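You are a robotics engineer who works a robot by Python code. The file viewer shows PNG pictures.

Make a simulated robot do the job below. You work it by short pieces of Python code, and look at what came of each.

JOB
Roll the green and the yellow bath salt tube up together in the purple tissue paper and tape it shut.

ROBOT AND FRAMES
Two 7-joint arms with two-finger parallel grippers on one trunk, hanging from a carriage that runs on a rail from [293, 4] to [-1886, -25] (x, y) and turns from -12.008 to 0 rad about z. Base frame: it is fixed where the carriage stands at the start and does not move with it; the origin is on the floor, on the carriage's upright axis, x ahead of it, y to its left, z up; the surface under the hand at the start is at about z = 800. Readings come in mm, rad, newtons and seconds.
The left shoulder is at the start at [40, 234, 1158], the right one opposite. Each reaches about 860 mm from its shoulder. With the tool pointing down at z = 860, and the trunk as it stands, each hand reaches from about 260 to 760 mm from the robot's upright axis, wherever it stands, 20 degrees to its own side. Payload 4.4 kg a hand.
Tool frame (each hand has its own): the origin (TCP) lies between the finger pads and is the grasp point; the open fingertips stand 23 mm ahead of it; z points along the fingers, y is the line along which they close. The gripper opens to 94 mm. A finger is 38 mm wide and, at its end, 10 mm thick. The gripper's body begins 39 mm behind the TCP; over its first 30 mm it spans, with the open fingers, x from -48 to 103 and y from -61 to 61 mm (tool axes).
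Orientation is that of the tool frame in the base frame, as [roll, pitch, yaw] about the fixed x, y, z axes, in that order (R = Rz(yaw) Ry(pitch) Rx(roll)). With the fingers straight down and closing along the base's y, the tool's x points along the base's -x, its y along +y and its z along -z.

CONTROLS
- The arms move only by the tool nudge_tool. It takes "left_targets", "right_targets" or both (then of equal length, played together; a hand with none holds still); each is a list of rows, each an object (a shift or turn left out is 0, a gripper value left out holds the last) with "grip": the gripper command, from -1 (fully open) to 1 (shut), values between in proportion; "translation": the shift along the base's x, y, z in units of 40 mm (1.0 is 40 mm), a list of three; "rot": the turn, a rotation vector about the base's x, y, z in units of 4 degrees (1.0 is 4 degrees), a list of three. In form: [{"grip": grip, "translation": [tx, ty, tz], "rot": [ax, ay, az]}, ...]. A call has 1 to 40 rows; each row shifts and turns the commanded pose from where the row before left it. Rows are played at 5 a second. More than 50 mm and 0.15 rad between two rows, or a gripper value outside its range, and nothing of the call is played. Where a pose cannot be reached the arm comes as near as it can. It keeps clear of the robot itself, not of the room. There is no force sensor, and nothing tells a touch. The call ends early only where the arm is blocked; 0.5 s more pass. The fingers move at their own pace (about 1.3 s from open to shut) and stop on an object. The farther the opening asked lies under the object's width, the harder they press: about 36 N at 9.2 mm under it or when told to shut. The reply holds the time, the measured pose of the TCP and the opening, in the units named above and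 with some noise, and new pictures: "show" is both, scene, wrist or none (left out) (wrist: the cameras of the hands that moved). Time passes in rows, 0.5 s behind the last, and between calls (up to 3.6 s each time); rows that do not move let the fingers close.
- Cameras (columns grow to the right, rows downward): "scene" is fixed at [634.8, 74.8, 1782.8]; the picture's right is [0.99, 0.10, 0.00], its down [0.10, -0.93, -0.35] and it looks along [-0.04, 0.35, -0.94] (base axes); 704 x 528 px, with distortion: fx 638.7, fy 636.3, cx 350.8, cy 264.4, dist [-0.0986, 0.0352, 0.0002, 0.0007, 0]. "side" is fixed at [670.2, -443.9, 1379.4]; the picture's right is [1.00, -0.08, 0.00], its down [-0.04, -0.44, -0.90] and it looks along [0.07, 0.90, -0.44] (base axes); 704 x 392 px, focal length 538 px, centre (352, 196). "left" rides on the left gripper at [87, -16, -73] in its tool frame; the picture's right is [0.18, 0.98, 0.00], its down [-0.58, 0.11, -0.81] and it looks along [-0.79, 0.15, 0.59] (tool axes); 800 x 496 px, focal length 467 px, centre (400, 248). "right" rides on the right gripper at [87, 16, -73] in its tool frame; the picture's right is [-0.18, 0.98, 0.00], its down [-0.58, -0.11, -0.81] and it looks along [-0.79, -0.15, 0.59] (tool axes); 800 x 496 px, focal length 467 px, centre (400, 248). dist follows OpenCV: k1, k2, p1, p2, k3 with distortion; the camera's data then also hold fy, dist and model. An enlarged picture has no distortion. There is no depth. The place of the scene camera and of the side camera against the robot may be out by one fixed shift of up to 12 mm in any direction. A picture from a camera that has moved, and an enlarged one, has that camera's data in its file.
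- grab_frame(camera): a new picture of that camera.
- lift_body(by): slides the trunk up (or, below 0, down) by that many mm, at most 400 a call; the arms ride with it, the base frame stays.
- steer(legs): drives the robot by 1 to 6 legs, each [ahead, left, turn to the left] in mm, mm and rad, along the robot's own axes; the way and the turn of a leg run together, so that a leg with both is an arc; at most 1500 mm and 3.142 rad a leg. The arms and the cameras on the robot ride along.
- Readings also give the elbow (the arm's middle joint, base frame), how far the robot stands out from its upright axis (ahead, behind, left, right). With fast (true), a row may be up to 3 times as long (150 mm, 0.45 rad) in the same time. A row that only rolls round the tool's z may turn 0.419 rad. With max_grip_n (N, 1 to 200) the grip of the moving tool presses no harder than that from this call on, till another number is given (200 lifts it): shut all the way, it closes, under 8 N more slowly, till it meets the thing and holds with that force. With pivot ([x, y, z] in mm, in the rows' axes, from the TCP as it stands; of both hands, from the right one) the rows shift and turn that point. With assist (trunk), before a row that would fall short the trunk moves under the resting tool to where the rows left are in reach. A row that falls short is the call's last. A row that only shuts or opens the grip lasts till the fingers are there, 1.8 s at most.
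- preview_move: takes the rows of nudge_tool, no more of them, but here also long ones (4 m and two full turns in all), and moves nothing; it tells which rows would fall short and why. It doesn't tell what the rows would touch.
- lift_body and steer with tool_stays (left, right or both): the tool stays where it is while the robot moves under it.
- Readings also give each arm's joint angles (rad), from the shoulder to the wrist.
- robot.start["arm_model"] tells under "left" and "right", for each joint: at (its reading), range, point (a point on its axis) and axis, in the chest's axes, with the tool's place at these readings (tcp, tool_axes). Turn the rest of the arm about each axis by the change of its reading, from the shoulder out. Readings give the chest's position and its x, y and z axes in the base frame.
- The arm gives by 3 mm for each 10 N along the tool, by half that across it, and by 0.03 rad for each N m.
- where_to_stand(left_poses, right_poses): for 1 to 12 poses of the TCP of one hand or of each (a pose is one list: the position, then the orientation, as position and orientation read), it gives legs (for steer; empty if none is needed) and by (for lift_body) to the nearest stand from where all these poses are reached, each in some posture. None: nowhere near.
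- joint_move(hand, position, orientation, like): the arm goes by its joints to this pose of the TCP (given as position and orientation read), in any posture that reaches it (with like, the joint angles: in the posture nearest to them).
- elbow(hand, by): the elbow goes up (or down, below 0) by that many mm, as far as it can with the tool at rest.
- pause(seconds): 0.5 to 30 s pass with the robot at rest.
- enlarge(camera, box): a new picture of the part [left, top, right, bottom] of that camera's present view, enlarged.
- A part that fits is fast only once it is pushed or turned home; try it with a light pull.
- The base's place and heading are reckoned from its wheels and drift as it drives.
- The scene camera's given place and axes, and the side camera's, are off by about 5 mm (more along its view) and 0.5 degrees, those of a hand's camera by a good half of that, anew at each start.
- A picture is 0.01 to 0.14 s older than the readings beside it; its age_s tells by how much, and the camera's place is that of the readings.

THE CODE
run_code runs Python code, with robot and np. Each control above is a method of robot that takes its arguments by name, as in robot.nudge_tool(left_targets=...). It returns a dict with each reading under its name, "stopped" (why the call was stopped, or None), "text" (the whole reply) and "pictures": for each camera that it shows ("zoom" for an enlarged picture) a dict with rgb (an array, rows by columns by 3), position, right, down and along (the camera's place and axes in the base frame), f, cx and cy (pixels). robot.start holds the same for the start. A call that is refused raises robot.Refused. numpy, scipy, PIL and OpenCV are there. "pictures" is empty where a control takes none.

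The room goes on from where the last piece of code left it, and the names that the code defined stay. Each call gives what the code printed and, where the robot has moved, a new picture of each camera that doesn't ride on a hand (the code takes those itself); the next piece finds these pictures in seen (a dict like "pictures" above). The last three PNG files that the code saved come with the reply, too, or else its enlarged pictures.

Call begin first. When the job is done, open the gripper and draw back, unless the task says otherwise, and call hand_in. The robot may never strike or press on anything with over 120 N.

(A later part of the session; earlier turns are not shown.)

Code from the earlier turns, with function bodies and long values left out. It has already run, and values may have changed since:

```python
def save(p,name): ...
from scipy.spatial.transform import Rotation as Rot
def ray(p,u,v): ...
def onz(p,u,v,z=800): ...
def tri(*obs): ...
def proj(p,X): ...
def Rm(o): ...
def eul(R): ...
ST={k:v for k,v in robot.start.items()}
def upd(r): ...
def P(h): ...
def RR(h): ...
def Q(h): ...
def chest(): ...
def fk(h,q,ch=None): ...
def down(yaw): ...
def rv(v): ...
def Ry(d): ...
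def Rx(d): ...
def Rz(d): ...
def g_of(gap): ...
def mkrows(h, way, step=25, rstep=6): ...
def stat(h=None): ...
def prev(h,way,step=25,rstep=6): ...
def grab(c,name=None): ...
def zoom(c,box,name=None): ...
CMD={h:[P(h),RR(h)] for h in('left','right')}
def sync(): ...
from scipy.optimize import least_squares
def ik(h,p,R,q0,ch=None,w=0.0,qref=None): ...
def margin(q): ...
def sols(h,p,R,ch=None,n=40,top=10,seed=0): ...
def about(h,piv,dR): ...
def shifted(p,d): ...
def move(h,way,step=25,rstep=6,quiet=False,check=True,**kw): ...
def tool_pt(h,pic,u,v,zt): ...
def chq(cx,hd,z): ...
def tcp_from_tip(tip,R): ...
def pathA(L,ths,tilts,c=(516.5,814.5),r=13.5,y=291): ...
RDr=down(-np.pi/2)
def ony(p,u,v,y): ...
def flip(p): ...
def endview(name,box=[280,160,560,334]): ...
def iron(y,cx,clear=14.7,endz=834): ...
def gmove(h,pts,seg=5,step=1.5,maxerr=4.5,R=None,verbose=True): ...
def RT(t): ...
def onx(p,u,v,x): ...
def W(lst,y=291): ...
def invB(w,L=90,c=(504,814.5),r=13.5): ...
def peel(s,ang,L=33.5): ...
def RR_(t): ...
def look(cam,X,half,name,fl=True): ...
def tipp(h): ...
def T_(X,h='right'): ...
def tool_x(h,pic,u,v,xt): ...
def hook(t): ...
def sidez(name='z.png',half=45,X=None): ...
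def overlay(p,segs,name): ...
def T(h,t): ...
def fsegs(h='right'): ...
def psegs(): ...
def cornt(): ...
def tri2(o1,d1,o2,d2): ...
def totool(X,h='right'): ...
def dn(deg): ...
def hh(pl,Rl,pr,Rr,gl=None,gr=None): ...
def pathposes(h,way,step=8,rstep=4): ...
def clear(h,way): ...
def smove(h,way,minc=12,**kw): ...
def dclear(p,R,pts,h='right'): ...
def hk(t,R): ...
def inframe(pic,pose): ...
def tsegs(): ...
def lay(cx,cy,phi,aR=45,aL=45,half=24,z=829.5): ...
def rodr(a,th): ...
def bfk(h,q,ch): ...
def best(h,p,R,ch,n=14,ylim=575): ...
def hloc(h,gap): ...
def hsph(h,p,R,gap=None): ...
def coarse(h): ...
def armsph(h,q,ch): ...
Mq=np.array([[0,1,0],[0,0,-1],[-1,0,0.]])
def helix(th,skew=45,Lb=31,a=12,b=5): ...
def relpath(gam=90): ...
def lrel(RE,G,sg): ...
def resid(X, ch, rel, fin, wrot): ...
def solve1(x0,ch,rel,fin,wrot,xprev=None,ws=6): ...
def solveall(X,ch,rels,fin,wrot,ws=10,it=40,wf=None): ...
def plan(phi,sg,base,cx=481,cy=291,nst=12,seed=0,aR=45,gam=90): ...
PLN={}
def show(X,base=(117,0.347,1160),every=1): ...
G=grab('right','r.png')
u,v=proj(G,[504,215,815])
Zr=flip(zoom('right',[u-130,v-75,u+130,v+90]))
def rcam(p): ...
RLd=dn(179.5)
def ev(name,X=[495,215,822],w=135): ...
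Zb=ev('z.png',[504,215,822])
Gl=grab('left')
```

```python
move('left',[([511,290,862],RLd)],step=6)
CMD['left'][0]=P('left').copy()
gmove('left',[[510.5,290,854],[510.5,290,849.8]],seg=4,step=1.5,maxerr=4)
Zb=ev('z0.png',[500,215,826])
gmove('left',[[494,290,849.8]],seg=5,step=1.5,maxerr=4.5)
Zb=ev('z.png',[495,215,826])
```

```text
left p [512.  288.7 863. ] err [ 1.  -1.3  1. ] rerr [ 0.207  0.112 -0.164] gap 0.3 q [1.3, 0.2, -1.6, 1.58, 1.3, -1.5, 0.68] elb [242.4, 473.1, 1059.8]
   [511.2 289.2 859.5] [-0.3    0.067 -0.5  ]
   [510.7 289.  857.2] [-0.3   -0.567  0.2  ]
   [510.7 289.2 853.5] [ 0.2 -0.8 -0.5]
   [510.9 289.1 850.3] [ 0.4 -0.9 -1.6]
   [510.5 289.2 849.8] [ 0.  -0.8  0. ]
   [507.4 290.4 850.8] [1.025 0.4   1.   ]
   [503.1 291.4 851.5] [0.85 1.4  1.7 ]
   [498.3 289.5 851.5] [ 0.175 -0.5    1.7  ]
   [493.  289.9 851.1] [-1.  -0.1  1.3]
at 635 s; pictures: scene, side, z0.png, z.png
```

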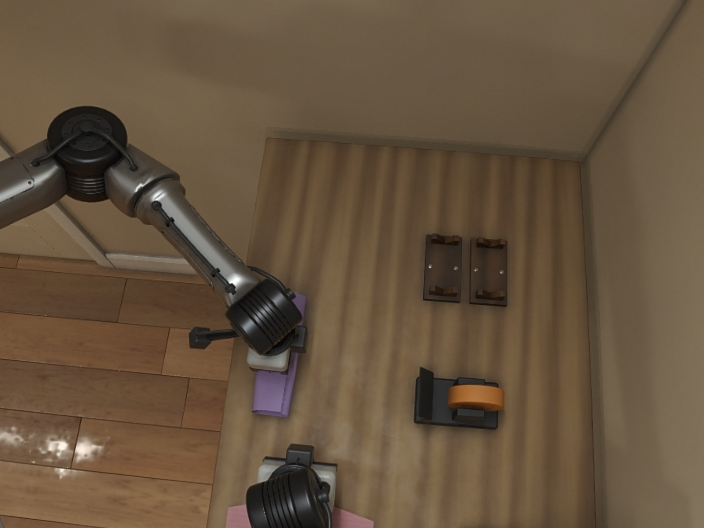

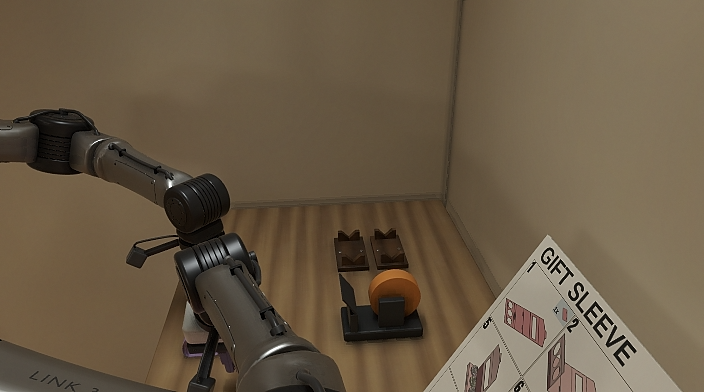

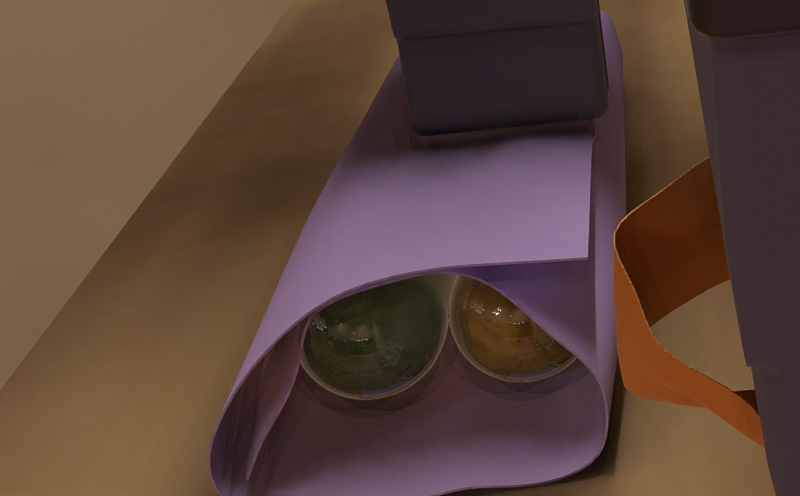

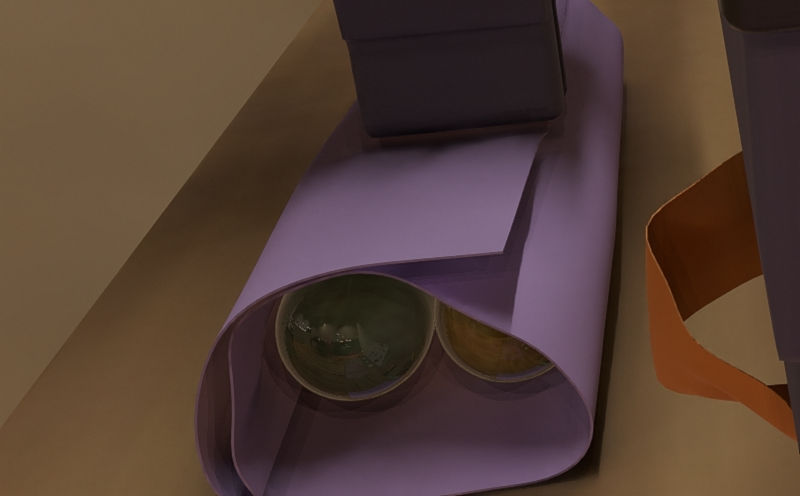

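```python
gmove('left',[[474,290,849.8]],seg=5,step=1.5,maxerr=4.5)
Zb=ev('z0.png',[485,215,826])
move('left',[([474,290,856],RLd)],step=1.5)
Zb=ev('z1.png',[485,215,826])
move('left',[([474,290,865],RLd)],step=2)
Zb=ev('z2.png',[485,215,826])
```

```text
[489.3 289.6 850.6] [ 0.3 -0.4  0.8]
   [484.8 290.  851.2] [0.8 0.  1.4]
   [478.7 290.  850.4] [-0.3  0.   0.6]
   [473.6 290.1 851.1] [-0.4  0.1  1.3]
left p [474.7 289.7 854.2] err [ 0.7 -0.3 -1.8] rerr [ 0.208  0.227 -0.165] gap 0.3 q [1.27, 0.28, -1.61, 1.73, 1.27, -1.5, 0.75] elb [216.9, 492.8, 1047.6]
left p [473.5 289.4 862.6] err [-0.5 -0.6 -2.4] rerr [ 0.207  0.112 -0.164] gap 0.3 q [1.28, 0.28, -1.6, 1.74, 1.28, -1.52, 0.75] elb [217.8, 491.5, 1053.2]
at 643 s; pictures: scene, side, z0.png, z1.png, z2.png
```

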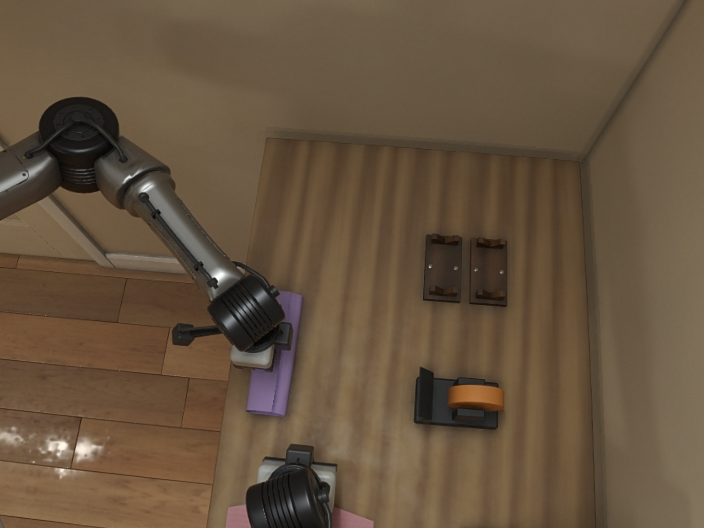

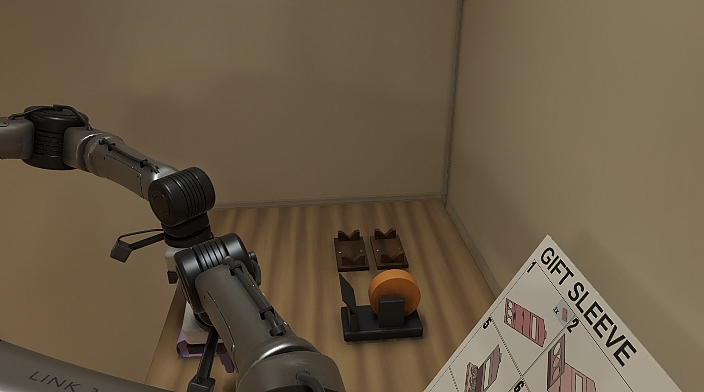

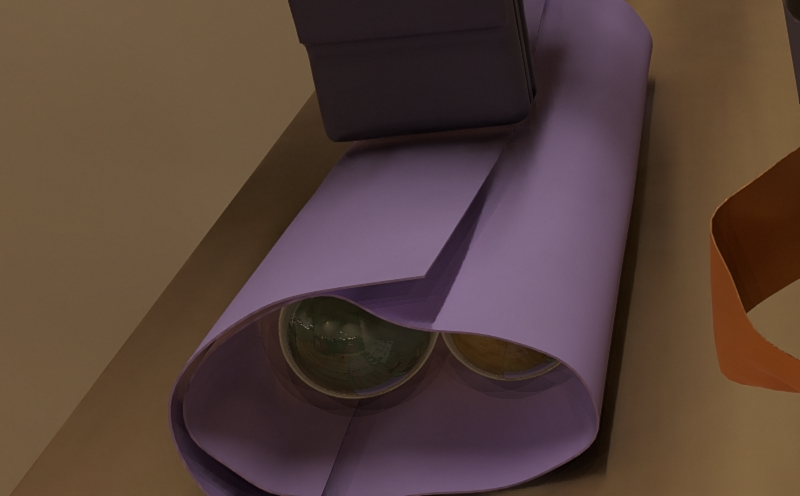

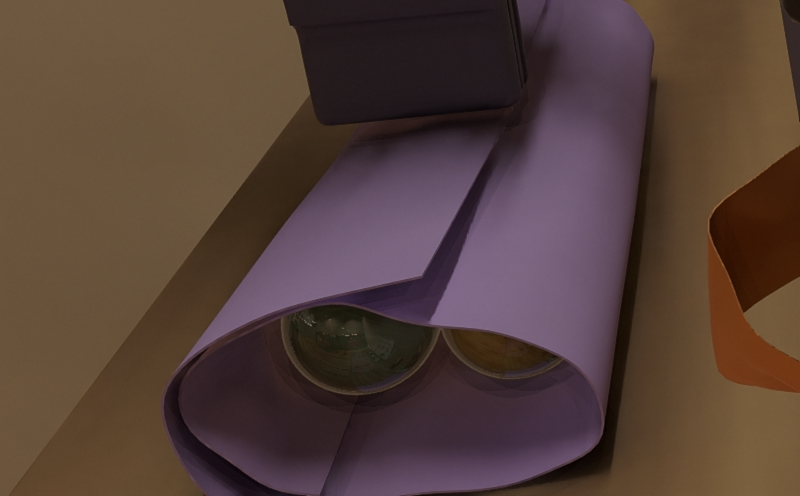

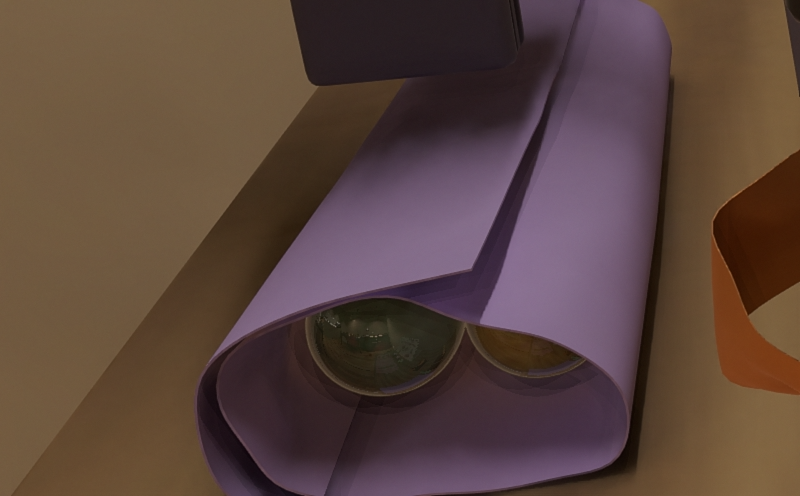

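```python
move('left',[([474,290,900],RLd),([470,300,960],RLd)],step=10)
Zb=ev('z.png',[485,215,826])
Gl=grab('left','l.png')
Zc=zoom('scene',[200,270,400,430],'c.png')
```

```text
left p [469.6 301.7 959.7] err [-0.4  1.7 -0.3] rerr [ 0.207  0.112 -0.164] gap 0.3 q [1.42, 0.32, -1.49, 1.82, 1.43, -1.64, 0.77] elb [215.7, 506.2, 1103.9]
at 646 s; pictures: scene, side, z.png, l.png, c.png
```

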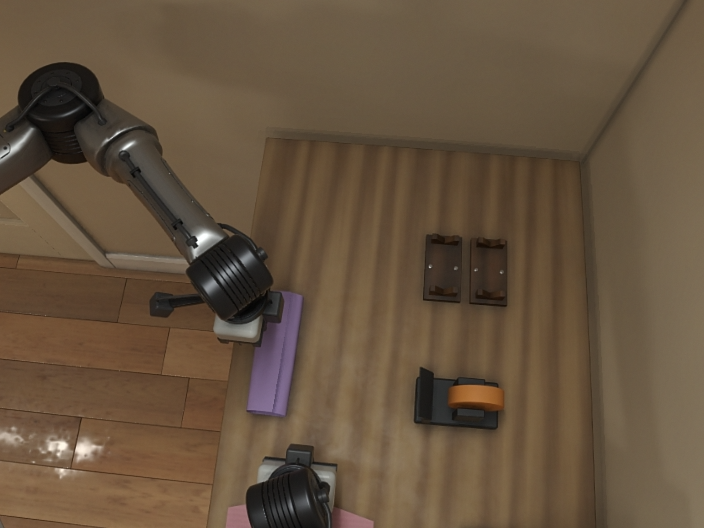

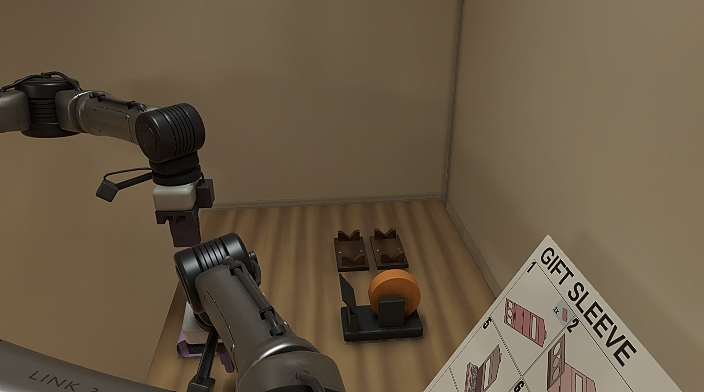

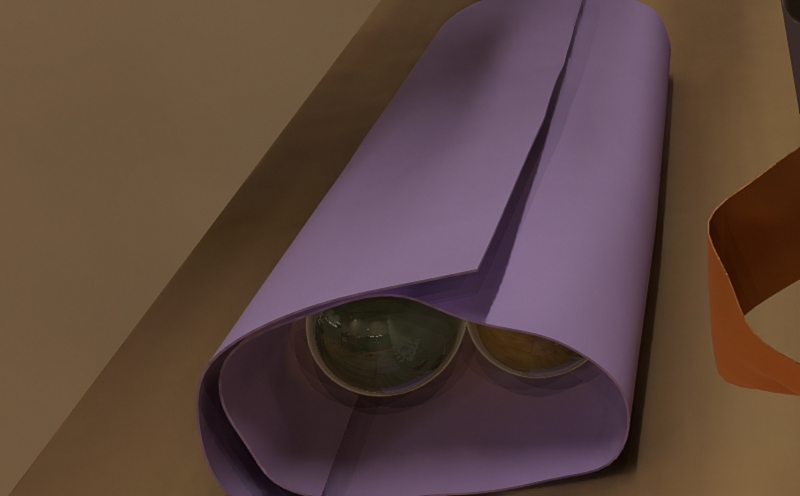

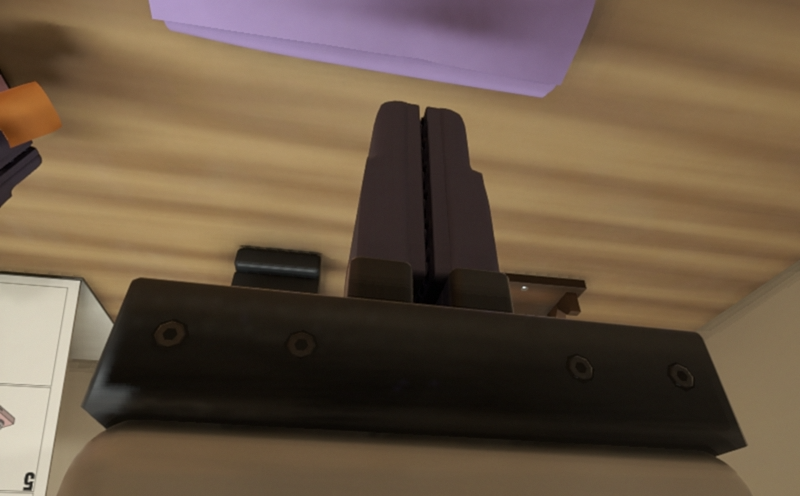

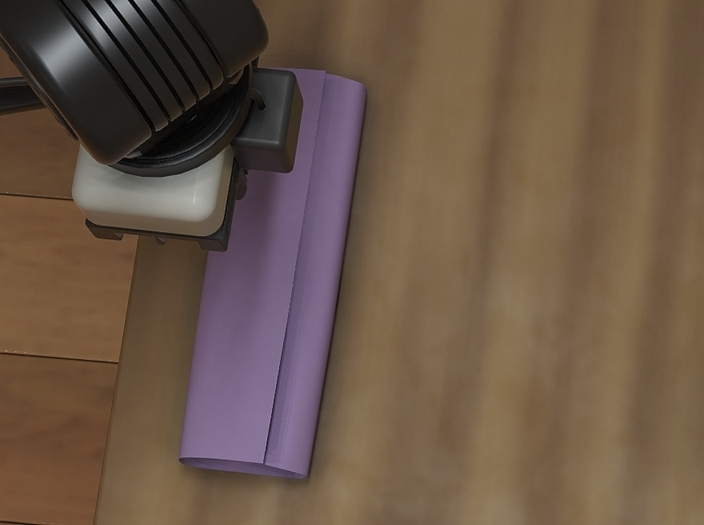

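```python
print('gap',onz(Zb,465,315,814.5),'flap corner',ony(Zb,478,269,193),'seam mid',onz(Zb,553,100,831),onz(Zb,582,5,832),'sides',ony(Zb,197,420,195),ony(Zb,631,410,193))
print(onz(Gl,152,17,835),onz(Gl,560,85,832))
def relpath(gam=90):
    K=[];G0=np.array([-22.5,10.5,24.]);R1,G1=helix(180)
    for f in (0,1/3,2/3): K.append((Rz(-12-78*f)@Mq,G0+(G1-G0)*f+np.array([-6,0,0])*np.sin(np.pi*f)))
    for th in (180,155,130,105,80,55,30): K.append(helix(th))
    for g in np.linspace(0,gam,5): K.append((Rx(g),np.array([0,0,23])+44*Rx(g/2)[:,2]))
    return K
base=(118,0.702,1165);chb=chq(*base);sg=1
rels=[lrel(R,G,sg) for R,G in relpath()]
_,_,prF,RrF=lay(487,290,180,z=900)
resid0=resid
def resid(X,ch,rel,fin,wrot):
    r=resid0(X,ch,rel,fin,wrot)
    pr,Rr,_=bfk('right',X[:,7:],ch);d=np.array([635,75,1783.])-pr;d/=np.linalg.norm(d,axis=1)[:,None]
    w=np.zeros(len(X));
    if len(X)==len(rels): w[0]=1
    return np.c_[r,w[:,None]*25*(np.einsum('nji,nj->ni',Rr,d)-np.array([0.1,-0.15,0.98]))]
X0=PLN[180,1,(130,0.8,1160)][0][2].copy()
w=np.full(len(rels),25.);w[0]=w[-1]=150
XP,c=solveall(X0,chb,rels,(prF,RrF),w,it=60);print(c);show(XP,base)
pl_,Rl_,_=bfk('left',XP[:,:7],chb);pr_,Rr_,_=bfk('right',XP[:,7:],chb)
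d=np.array([635,75,1783.])-pr_[0];print(Rr_[0].T@d/np.linalg.norm(d))
print([round(np.degrees(Rot.from_matrix((Rr_[i].T@Rl_[i])@rels[i][1].T).magnitude())) for i in range(len(rels))])
```

```text
gap [487.831 227.789 814.5  ] flap corner [498.412 193.    838.672] seam mid [499.662 286.888 831.   ] [501.071 356.724 832.   ] sides [456.696 195.    819.846] [516.207 193.    812.925]
[498.64  198.792 835.   ] [501.825 386.395 832.   ]
60.28175695265229
0 L [1.8, 0.2, -1.5, 1.8, 0.2, -1.3, 1.3] R [1.2, 0.3, -1.2, 1.3, 1.2, 1.6, -2.6] pr [ 647.  290. 1232.] zr [ 0.  -0.2  1. ] zl [0.9 0.3 0. ] el [ 244.  476. 1248.] [ 625.   -8. 1045.] d6
1 L [1.8, 0.2, -1.5, 1.8, 0.2, -1.2, 1.4] R [1.2, 0.4, -1.2, 1.3, 1.2, 1.6, -2.2] pr [ 654.  289. 1226.] zr [-0.  -0.1  1. ] zl [1.  0.3 0. ] el [ 234.  485. 1246.] [ 628.  -14. 1046.] d31
2 L [1.8, 0.3, -1.5, 1.9, 0.2, -1.1, 1.4] R [1.2, 0.4, -1.3, 1.3, 1.2, 1.6, -1.8] pr [ 657.  288. 1220.] zr [-0.  -0.1  1. ] zl [1.  0.2 0.1] el [ 226.  493. 1243.] [ 630.  -19. 1047.] d55
3 L [1.8, 0.3, -1.5, 1.9, 0.1, -1.0, 1.5] R [1.2, 0.4, -1.3, 1.3, 1.1, 1.6, -1.4] pr [ 652.  288. 1214.] zr [-0.1 -0.1  1. ] zl [1.  0.1 0.1] el [ 217.  500. 1239.] [ 632.  -23. 1047.] d62
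4 L [1.8, 0.3, -1.5, 1.9, 0.1, -1.0, 1.2] R [1.2, 0.4, -1.3, 1.3, 1.1, 1.6, -1.2] pr [ 649.  288. 1207.] zr [-0.2 -0.1  1. ] zl [1.  0.1 0.1] el [ 209.  508. 1234.] [ 634.  -27. 1047.] d67
5 L [1.7, 0.4, -1.5, 2.0, 0.1, -0.9, 1.0] R [1.2, 0.4, -1.3, 1.3, 1.0, 1.6, -0.9] pr [ 645.  288. 1194.] zr [-0.3 -0.   1. ] zl [1.  0.  0.1] el [ 200.  515. 1229.] [ 636.  -33. 1047.] d73
6 L [1.7, 0.4, -1.5, 2.0, 0.2, -0.9, 0.8] R [1.2, 0.4, -1.3, 1.2, 0.8, 1.6, -0.7] pr [ 640.  286. 1176.] zr [-0.4  0.   0.9] zl [ 1. -0.  0.] el [ 190.  522. 1223.] [ 638.  -41. 1046.] d93
7 L [1.7, 0.4, -1.6, 2.0, 0.3, -0.8, 0.5] R [1.2, 0.5, -1.3, 1.2, 0.7, 1.6, -0.5] pr [ 634.  284. 1153.] zr [-0.5  0.1  0.9] zl [ 1.  -0.1 -0.1] el [ 179.  530. 1217.] [ 640.  -48. 1045.] d99
8 L [1.7, 0.5, -1.6, 2.1, 0.4, -0.8, 0.3] R [1.2, 0.5, -1.4, 1.2, 0.5, 1.6, -0.3] pr [ 626.  282. 1126.] zr [-0.6  0.2  0.8] zl [ 1.  -0.1 -0.2] el [ 169.  536. 1209.] [ 642.  -56. 1044.] d99
9 L [1.7, 0.5, -1.6, 2.1, 0.5, -0.7, -0.0] R [1.2, 0.5, -1.4, 1.2, 0.4, 1.6, -0.2] pr [ 615.  279. 1095.] zr [-0.8  0.2  0.6] zl [ 0.9 -0.2 -0.3] el [ 158.  542. 1200.] [ 643.  -61. 1042.] d99
10 L [1.6, 0.5, -1.6, 2.1, 0.7, -0.7, -0.4] R [1.2, 0.5, -1.4, 1.2, 0.2, 1.6, -0.0] pr [ 600.  279. 1058.] zr [-0.9  0.2  0.5] zl [ 0.9 -0.2 -0.4] el [ 149.  548. 1189.] [ 643.  -65. 1040.] d99
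11 L [1.6, 0.5, -1.7, 2.1, 0.8, -0.8, -0.5] R [1.2, 0.5, -1.4, 1.2, -0.1, 1.6, -0.1] pr [ 587.  281. 1018.] zr [-0.9  0.2  0.2] zl [ 0.8 -0.2 -0.6] el [ 144.  550. 1173.] [ 644.  -66. 1041.] d99
12 L [1.5, 0.5, -1.7, 2.1, 0.7, -0.8, -0.6] R [1.2, 0.5, -1.4, 1.2, -0.4, 1.5, -0.1] pr [584. 287. 987.] zr [-1.   0.2 -0.1] zl [ 0.8 -0.2 -0.6] el [ 149.  548. 1152.] [ 646.  -62. 1051.] d99
13 L [1.5, 0.5, -1.8, 2.1, 0.6, -0.9, -0.5] R [1.2, 0.5, -1.4, 1.2, -0.8, 1.5, -0.1] pr [577. 295. 959.] zr [-0.9  0.2 -0.5] zl [ 0.8 -0.1 -0.6] el [ 157.  543. 1129.] [ 647.  -52. 1061.] d88
14 L [1.4, 0.5, -1.8, 2.2, 0.5, -1.1, -0.2] R [1.2, 0.4, -1.4, 1.4, -1.1, 1.5, 0.0] pr [528. 290. 916.] zr [-0.7  0.  -0.7] zl [ 0.7 -0.  -0.7] el [ 161.  537. 1102.] [ 638.  -36. 1052.] d54
[ 0.142 -0.152  0.978]
[0, 0, 0, 0, 0, 0, 0, 0, 0, 0, 0, 0, 0, 0, 0]
at 646 s; pictures: none, as the robot has not moved
```

```python
def jclear(ql0,ql1,qr0,qr1,n=30):
    f=np.linspace(0,1,n)[:,None];ch=chest()
    pl,Rl,Al,rl,ptl=armsph('left',np.array(ql0)*(1-f)+np.array(ql1)*f,ch);pr,Rr,Ar,rr,ptr=armsph('right',np.array(qr0)*(1-f)+np.array(qr1)*f,ch)
    D=np.linalg.norm(Al[:,:,None]-Ar[:,None],axis=3)-rl[:,None]-rr[None]
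    print('min dist %.0f'%D.min(),'left ymax %.0f'%(Al[:,:,1]+rl).max(),'zmin L %.0f R %.0f'%((Al[:,:,2]-rl).min(),(Ar[:,:,2]-rr).min()),'xmax R %.0f'%(Ar[:,:,0]+rr).max(),'ymaxR %.0f'%(Ar[:,:,1]+rr).max())
PR0,RR0=pr_[0].copy(),Rr_[0].copy()
def lpose(RE,G,pr=None,Rr=None):
    pr=P('right') if pr is None else pr;Rr=RR('right') if Rr is None else Rr
    p,R=lrel(RE,np.array(G,float),1);return pr+Rr@p,Rr@R
RE0=Rz(-12)@Mq
pL,RL0=lpose(RE0,[-22.5,10.5,24],PR0,RR0);pLpre=pL-150*RL0[:,2]
qLpre,e=ik('left',pLpre,RL0,XP[0,:7],w=0.5);print(pL,pLpre,qLpre.round(2),e,fk('left',qLpre)[2][3])
smove('right',[([580,130,960],RDr),([640,170,1040],dn(0))],step=20,rstep=7)
jclear(Q('left'),qLpre,Q('right'),Q('right'))
jclear(qLpre,qLpre,Q('right'),XP[0,7:])
way=[([470,290,1050],Ry(-30)@dn(180)),(pLpre,RL0)]
prev('left',way);print(clear('left',way));print(RL0.round(2))
```

```text
[ 623.957  298.995 1278.787] [ 483.565  246.372 1274.221] [ 1.85  0.3  -1.44  2.28  0.31 -1.66  1.42] 0.0010350733063541387 [ 215.402  494.989 1265.47 ]
hand-hand clearance 70 (np.int64(21), np.int64(27), array([580., 130., 960.])) final eul deg [180.   0.  -0.]
right p [ 637.8  169.6 1039.7] err [-2.2 -0.4 -0.3] rerr [-0.033  0.172 -0.516] gap 1.4 q [1.53, 0.79, -1.42, 1.87, 1.58, -1.69, -1.35] elb [676.0, -156.0, 1162.7]
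min dist 84 left ymax 579 zmin L 957 R 1039 xmax R 757 ymaxR 240
min dist 124 left ymax 566 zmin L 1160 R 975 xmax R 758 ymaxR 412
every row is in reach
(np.float64(92.72243123483429), np.int64(49), np.int64(21), array([470.   , 299.167, 967.5  ]))
[[-0.03 -0.35  0.94]
 [ 0.17  0.92  0.35]
 [-0.99  0.17  0.03]]
at 650 s; pictures: scene, side
```

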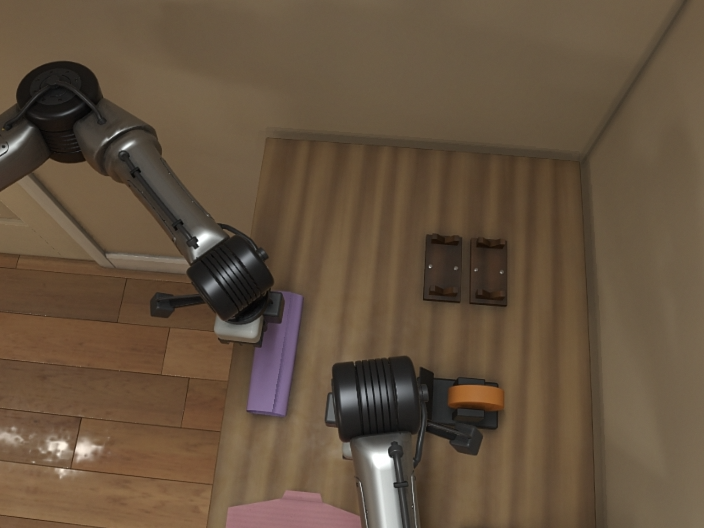

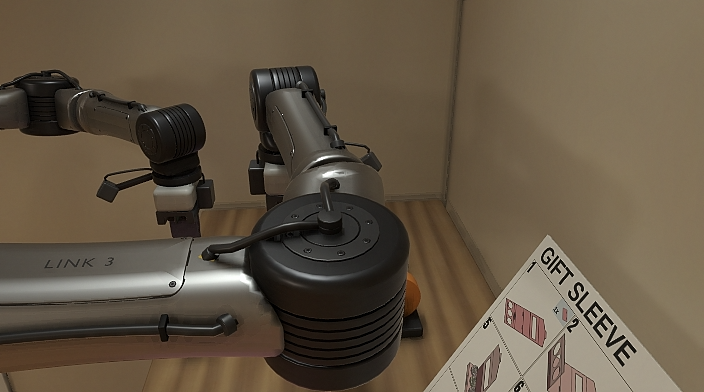

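```python
def jm(h,p,R,like):
    r=upd(robot.joint_move(hand=h,position=[float(v) for v in p],orientation=[float(v) for v in eul(R)],like=[float(v) for v in like]))
    print('stopped',r['stopped']);CMD[h]=[np.array(p,float),R.copy()];stat(h);return r
jm('left',pLpre,RL0,qLpre)
jclear(Q('left'),Q('left'),Q('right'),XP[0,7:])
jm('right',PR0,RR0,XP[0,7:])
stat('left')
def scz(X,half=28,name='c.png'):
    Sc=grab('scene');u,v=proj(shifted(Sc,[-8.5,7,0]),X);return zoom('scene',[u-half*4/3,v-half,u+half*4/3,v+half],name)
Zc=scz(T('right',[-12,5,30]),44)
grab('left','l.png');
```

```text
stopped None
left p [ 484.6  245.5 1273.8] err [ 1.035 -0.872 -0.421] rerr [-0.193  0.054 -0.233] gap 0.3 q [1.97, 0.3, -1.58, 2.29, 0.35, -1.61, 1.56] elb [200.9, 485.8, 1314.2]
min dist 121 left ymax 559 zmin L 1152 R 974 xmax R 758 ymaxR 412
Traceback (most recent call last):
  File "code143", line 6, in <module>
    jm('right',PR0,RR0,XP[0,7:])
    ~~^^^^^^^^^^^^^^^^^^^^^^^^^^
  File "code143", line 2, in jm
    r=upd(robot.joint_move(hand=h,position=[float(v) for v in p],orientation=[float(v) for v in eul(R)],like=[float(v) for v in like]))
          ~~~~~~~~~~~~~~~~^^^^^^^^^^^^^^^^^^^^^^^^^^^^^^^^^^^^^^^^^^^^^^^^^^^^^^^^^^^^^^^^^^^^^^^^^^^^^^^^^^^^^^^^^^^^^^^^^^^^^^^^^^^^
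Refused: it found no way there; nothing moved
at 652 s; pictures: scene, side
```

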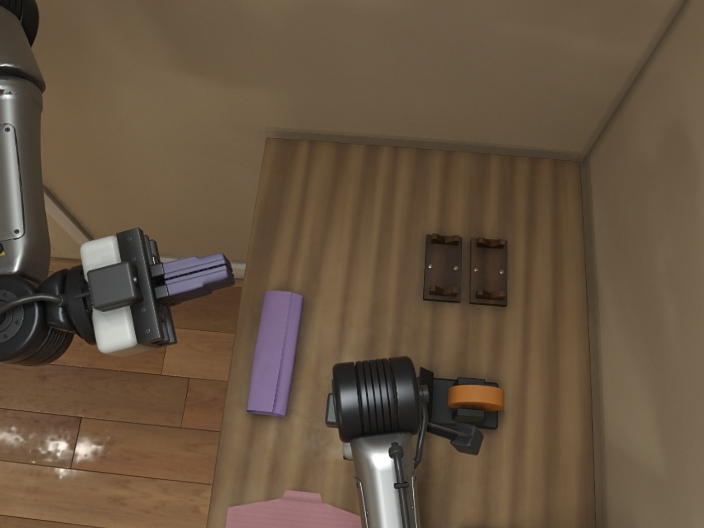

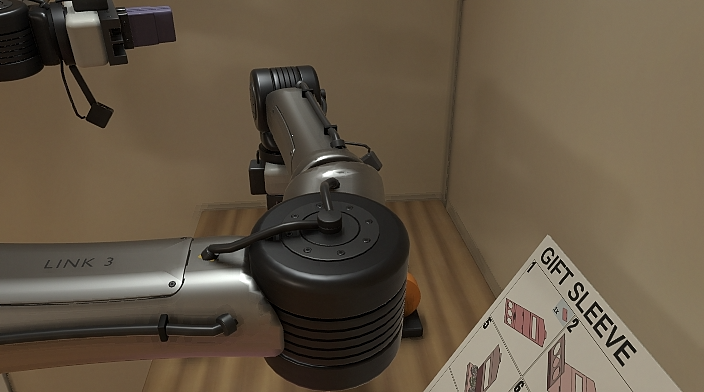

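```python
q0=np.array(Q('right'));q1=XP[0,7:]
for f in (0.33,0.7):
    qm=q0*(1-f)+q1*f;pm,Rm_,_,_=fk('right',qm);print(pm,qm.round(2))
    jm('right',pm,Rm_,qm)
jm('right',PR0,RR0,q1)
stat('left')
def scz(X,half=28,name='c.png'):
    Sc=grab('scene');u,v=proj(shifted(Sc,[-8.5,7,0]),X);return zoom('scene',[u-half*4/3,v-half,u+half*4/3,v+half],name)
Zc=scz(T('right',[-12,5,30]),44)
grab('left','l.png');
```

```text
[ 627.707  365.621 1096.477] [ 1.43  0.64 -1.36  1.69  1.46 -0.6  -1.77]
stopped None
right p [ 627.9  366.7 1097.7] err [0.193 1.079 1.223] rerr [-0.168 -0.266  0.015] gap 1.4 q [1.39, 0.64, -1.31, 1.69, 1.44, -0.63, -1.78] elb [669.1, -103.2, 1116.6]
[ 640.322  394.435 1233.757] [ 1.3   0.48 -1.28  1.49  1.32  0.63 -2.23]
stopped None
right p [ 640.5  393.7 1233.7] err [ 0.178 -0.735 -0.057] rerr [ 0.161  0.026 -0.074] gap 1.4 q [1.33, 0.49, -1.33, 1.49, 1.35, 0.66, -2.24] elb [653.8, -47.8, 1092.6]
Traceback (most recent call last):
  File "code144", line 5, in <module>
    jm('right',PR0,RR0,q1)
    ~~^^^^^^^^^^^^^^^^^^^^
  File "code143", line 2, in jm
    r=upd(robot.joint_move(hand=h,position=[float(v) for v in p],orientation=[float(v) for v in eul(R)],like=[float(v) for v in like]))
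          ~~~~~~~~~~~~~~~~^^^^^^^^^^^^^^^^^^^^^^^^^^^^^^^^^^^^^^^^^^^^^^^^^^^^^^^^^^^^^^^^^^^^^^^^^^^^^^^^^^^^^^^^^^^^^^^^^^^^^^^^^^^^
Refused: it found no way there; nothing moved
at 656 s; pictures: scene, side
```

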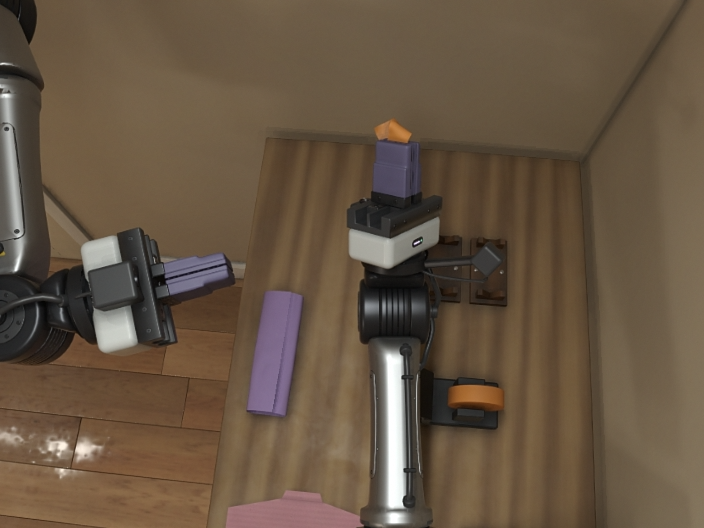

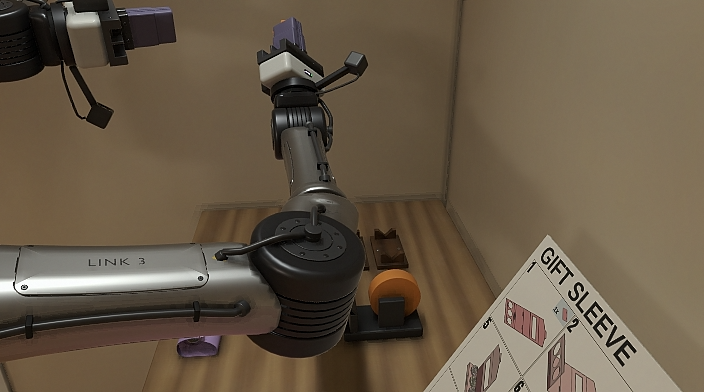

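```python
prev('right',[(PR0,RR0)])
for q6 in (1.45,1.3,1.15):
    qq=q1.copy();qq[5]=q6;pm,Rm_,pts,_=fk('right',qq)
    cam=pm+Rm_@np.array([100,18,-90]);a,b=pts[4],pts[5];d=(b-a)/np.linalg.norm(b-a)
    print(q6,pm,Rm_[:,2],'cam-forearm axis',np.linalg.norm(np.cross(cam-a,d)));prev('right',[(pm,Rm_)])
```

```text
every row is in reach
1.45 [ 647.175  318.273 1240.511] [0.025 0.    1.   ] cam-forearm axis 104.5435305266511
every row is in reach
1.3 [ 646.247  342.467 1238.711] [0.019 0.15  0.989] cam-forearm axis 111.80497950731817
every row is in reach
1.15 [ 645.248  366.117 1233.315] [0.013 0.296 0.955] cam-forearm axis 117.66216172292026
every row is in reach
at 656 s; pictures: scene, side
```

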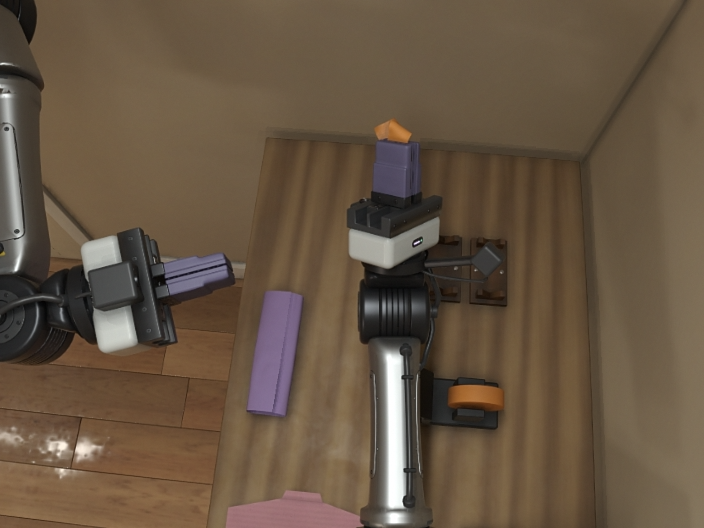

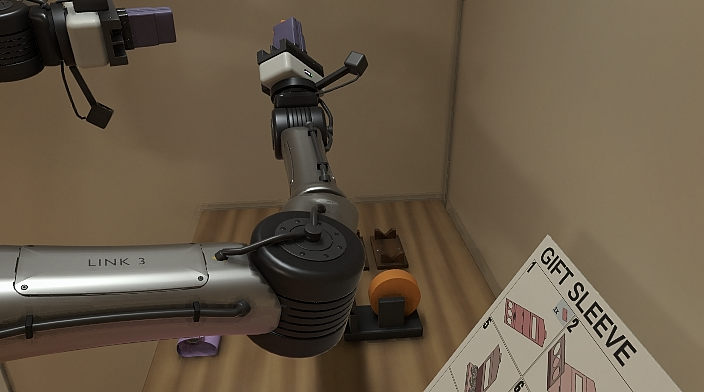

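```python
qq=q1.copy();qq[5]=1.48;PR0,RR0,_,_=fk('right',qq)
smove('right',[(PR0,RR0)],step=12,rstep=4)
pL,RL0=lpose(RE0,[-22.5,10.5,24]);
smove('left',[(pL-90*RL0[:,2],RL0,g_of(14))],step=12,rstep=4)
def scz(X,half=28,name='c.png'):
    Sc=grab('scene');u,v=proj(shifted(Sc,[-8.5,7,0]),X);return zoom('scene',[u-half*4/3,v-half,u+half*4/3,v+half],name)
Zc=scz(T('right',[-12,5,30]),44)
grab('left','l.png');stat()
S=grab('side');print(proj(S,T('right',[-12,5,30])))
```

```text
hand-hand clearance 108 (np.int64(12), np.int64(20), array([ 642.832,  365.5  , 1236.142])) final eul deg [ -0.   2. -57.]
right p [ 647.9  313.7 1240. ] err [ 0.55   0.283 -0.435] rerr [-0.057  0.17   0.003] gap 1.4 q [1.15, 0.32, -1.1, 1.35, 1.13, 1.39, -2.59] elb [620.3, -1.8, 1026.1]
hand-hand clearance 71 (np.int64(2), np.int64(0), array([ 540.203,  297.03 , 1286.702])) final eul deg [115.  88. 135.]
left p [ 540.3  297.1 1286.4] err [ 0.097  0.07  -0.302] rerr [0.046 0.018 0.026] gap 14.0 q [1.92, 0.35, -1.53, 2.07, 0.37, -1.39, 1.55] elb [196.3, 501.7, 1282.0]
left p [ 540.3  297.1 1286.4] err [ 0.097  0.07  -0.302] rerr [0.046 0.018 0.026] gap 14.0 q [1.92, 0.35, -1.53, 2.07, 0.37, -1.39, 1.55] elb [196.3, 501.7, 1282.0]
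right p [ 648.   313.9 1240.2] err [ 0.65   0.483 -0.235] rerr [-0.312  0.143  0.007] gap 1.4 q [1.15, 0.32, -1.1, 1.35, 1.13, 1.39, -2.59] elb [620.3, -1.8, 1026.1]
[288.028  23.117]
at 661 s; pictures: scene, side, c.png, l.png
```

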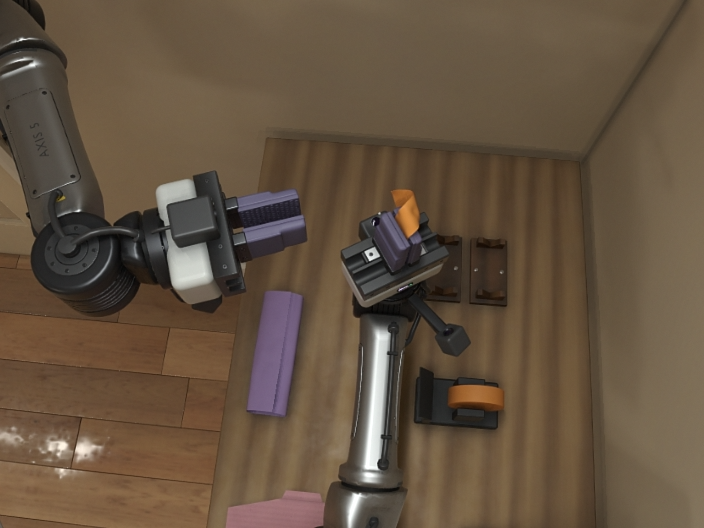

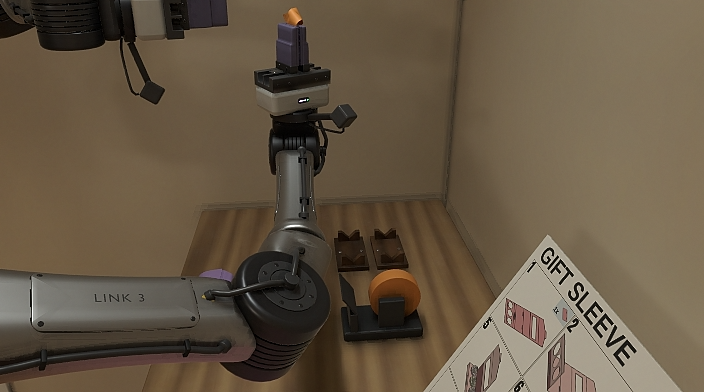

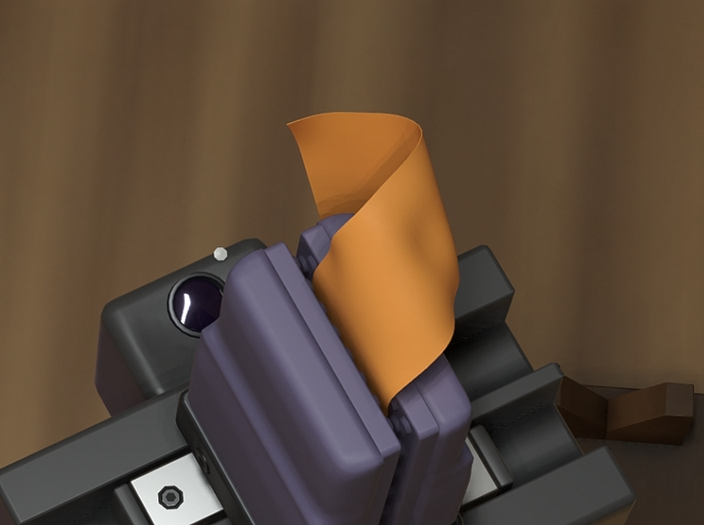

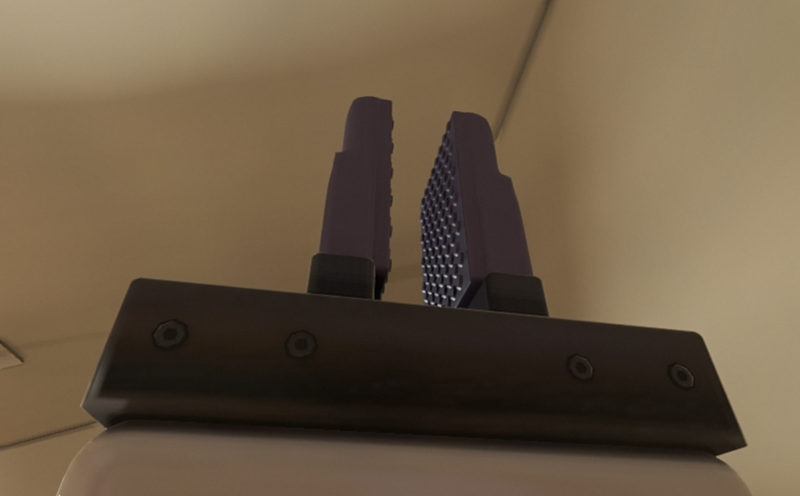

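```python
pL,RL0=lpose(RE0,[-22.8,10.5,24.5])
smove('left',[(pL-50*RL0[:,2],RL0,g_of(7.5)),(pL-22*RL0[:,2],RL0)],minc=0,step=6,rstep=4)
def tip_in_right(): return RR('right').T@(T('left',[19,0,23])-P('right'))
print(tip_in_right())
Zc=scz(T('right',[-20,-2,34]),40)
Zl=look('left',T('right',[-20,0,26]),60,'l.png',fl=False)
S=grab('side');u,v=proj(S,T('right',[-12,5,30]));Zs=zoom('side',[u-110,0,u+60,110],'z.png')
```

```text
hand-hand clearance 7 (np.int64(2), np.int64(0), array([ 603.72 ,  321.738, 1286.194])) final eul deg [119.  88. 140.]
left p [ 604.6  321.4 1286.1] err [ 0.88  -0.338 -0.094] rerr [-0.117  0.104 -0.029] gap 8.5 q [1.88, 0.29, -1.56, 1.84, 0.34, -1.22, 1.51] elb [219.1, 489.4, 1273.4]
[-26.63  -10.512  25.231]
px 394 69
at 664 s; pictures: scene, side, c.png, l.png, z.png
```

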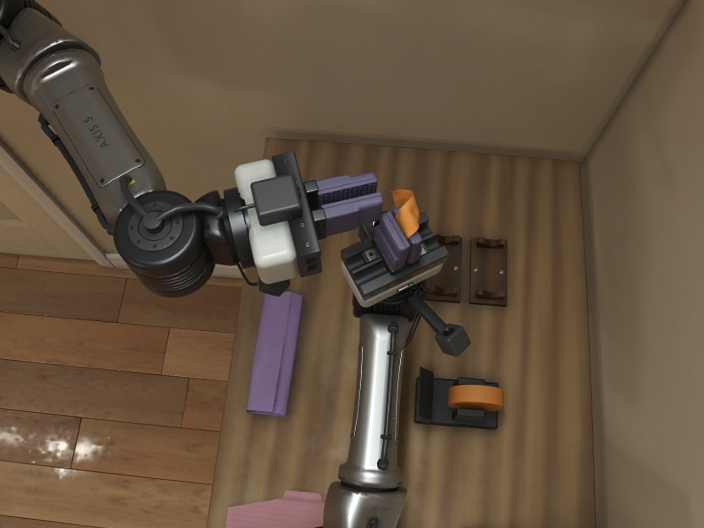

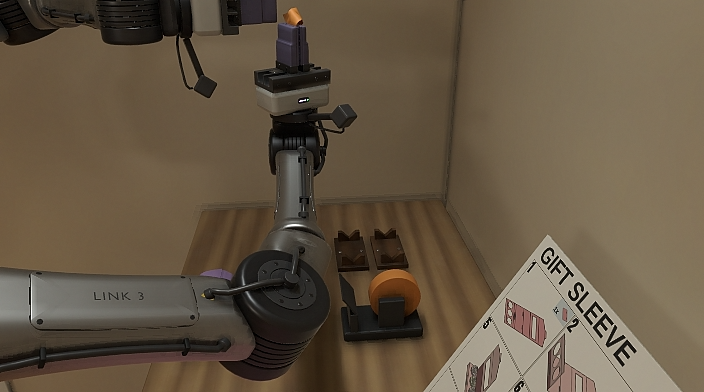

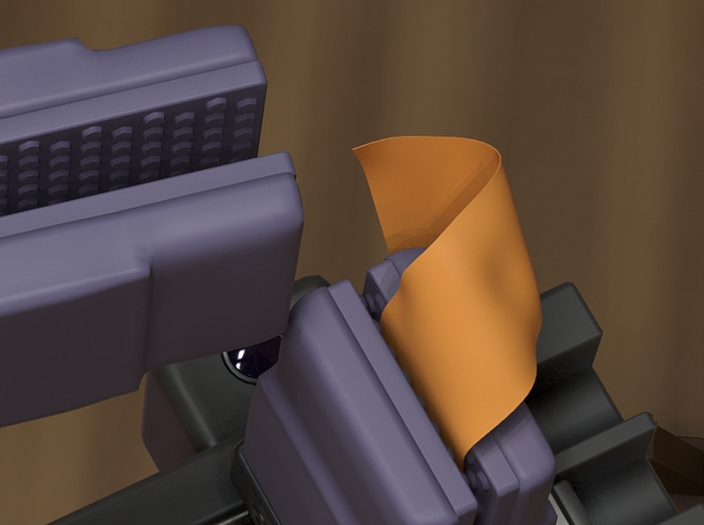

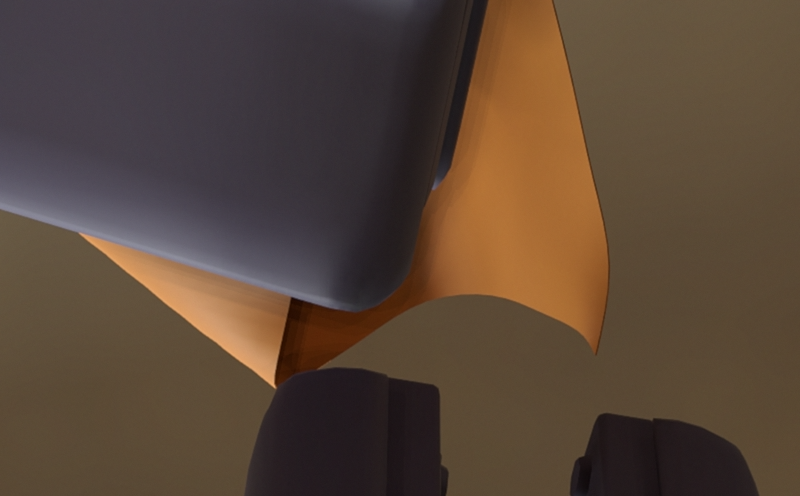

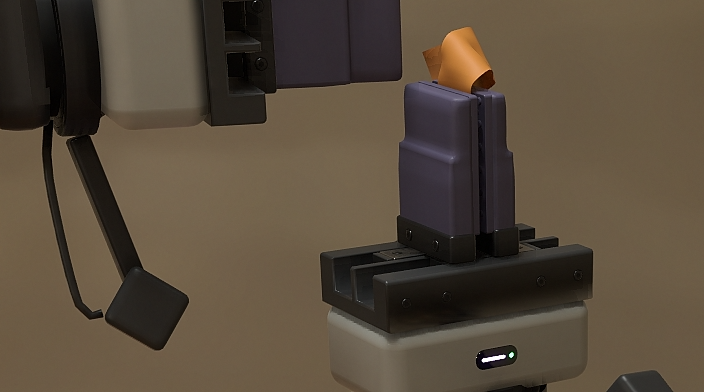

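```python
pl,Rl=P('left').copy(),RR('left').copy();g=ST['left_finger_gap'];print(g)
Lz=inframe(Zl,(pl,Rl));Cz=inframe(Zc,(pl,Rl));Sz=inframe(Zs,(pl,Rl))
def calib(p,pairs):
    def f(d): 
        q=shifted(p,d[0]*np.array(p['right'])+d[1]*np.array(p['down']));return np.concatenate([proj(q,X)-np.array(uv) for X,uv in pairs])
    s=least_squares(f,[0,0]);print('shift',s.x,'res',s.fun.round(1));return shifted(p,s.x[0]*np.array(p['right'])+s.x[1]*np.array(p['down']))
hg=g/2+0.8
Lc=calib(Lz,[([19,-hg,23],(438,386)),([19,hg,23],(602,414))])
Cc=calib(Cz,[([-19,-hg,23],(288,153)),([-19,hg,23],(266,80))])
Sc_=calib(Sz,[([19,-hg-7,23],(401,79))])
B,e=tri((Lc,597,355),(Cc,353,149),(Sc_,423,51));print('B in left',B,e,'in right',RR('right').T@(pl+Rl@B-P('right')))
for uv in [(400,136),(450,136),(490,145)]: print('top edge',onx(Cc,*uv,B[0]-(uv[0]-353)/9.7*0.25))
print('free edge',[onz(Lc,*uv,B[2]+dz) for uv,dz in (((608,260),0.5),((590,150),1.5),((570,70),2.5))])
print('inner edge',tri((Lc,291,300),(Cc,382,318)), tri((Lc,276,385),(Cc,412,262)))
```

```text
8.5
shift [-2.805 -2.071] res [-1.6  0.8  1.6 -0.8]
shift [-5.896 -2.095] res [-0.5 -2.3  0.5  2.3]
shift [-1.541  7.047] res [0. 0.]
B in left [12.252  7.132 38.344] [0.1, 0.2, 0.2] in right [-30.424   6.     31.926]
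top edge [11.041  6.842 44.667]
top edge [ 9.752  4.605 51.031]
top edge [ 8.721  1.518 55.713]
free edge [array([19.027,  6.22 , 38.844]), array([25.544,  3.389, 39.844]), array([29.721,  1.119, 40.844])]
inner edge (array([ 15.556, -15.144,  35.361]), [1.7, 1.7]) (array([  5.205, -13.808,  39.608]), [0.3, 0.3])
at 664 s; pictures: none, as the robot has not moved
```

```python
RLp=Rl@Ry(-7)@Rz(-10)
cornerL=pl+Rl@np.array([21.8,4.9,46.5])
pLp=cornerL-RLp@np.array([19,0,23.])
offL=P('left')-CMD['left'][0];print(offL)
smove('left',[(pLp-24*RLp[:,2]-offL,RLp),(pLp-10*RLp[:,2]-offL,RLp)],minc=-5,step=3,rstep=2.5)
print(tip_in_right(), RLp.T@(P('left')-pLp))
Zc=scz(T('right',[-20,-2,34]),36)
Zl=look('left',T('left',[19,0,30]),55,'l.png',fl=False)
S=grab('side');u,v=proj(S,T('right',[-12,5,30]));Zs=zoom('side',[u-70,0,u+45,65],'z.png')
```

```text
[ 0.88  -0.338 -0.094]
hand-hand clearance -0 (np.int64(44), np.int64(20), array([ 611.33 ,  333.621, 1278.972])) final eul deg [-54.  80. -34.]
left p [ 611.1  333.8 1279.8] err [-0.23   0.179  0.828] rerr [0.024 0.13  0.156] gap 8.5 q [1.77, 0.3, -1.52, 1.83, 0.13, -1.2, 1.69] elb [222.1, 498.1, 1236.2]
[-29.699   3.104  22.148] [ -1.118   0.722 -10.761]
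px 414 88
at 666 s; pictures: scene, side, c.png, l.png, z.png
```

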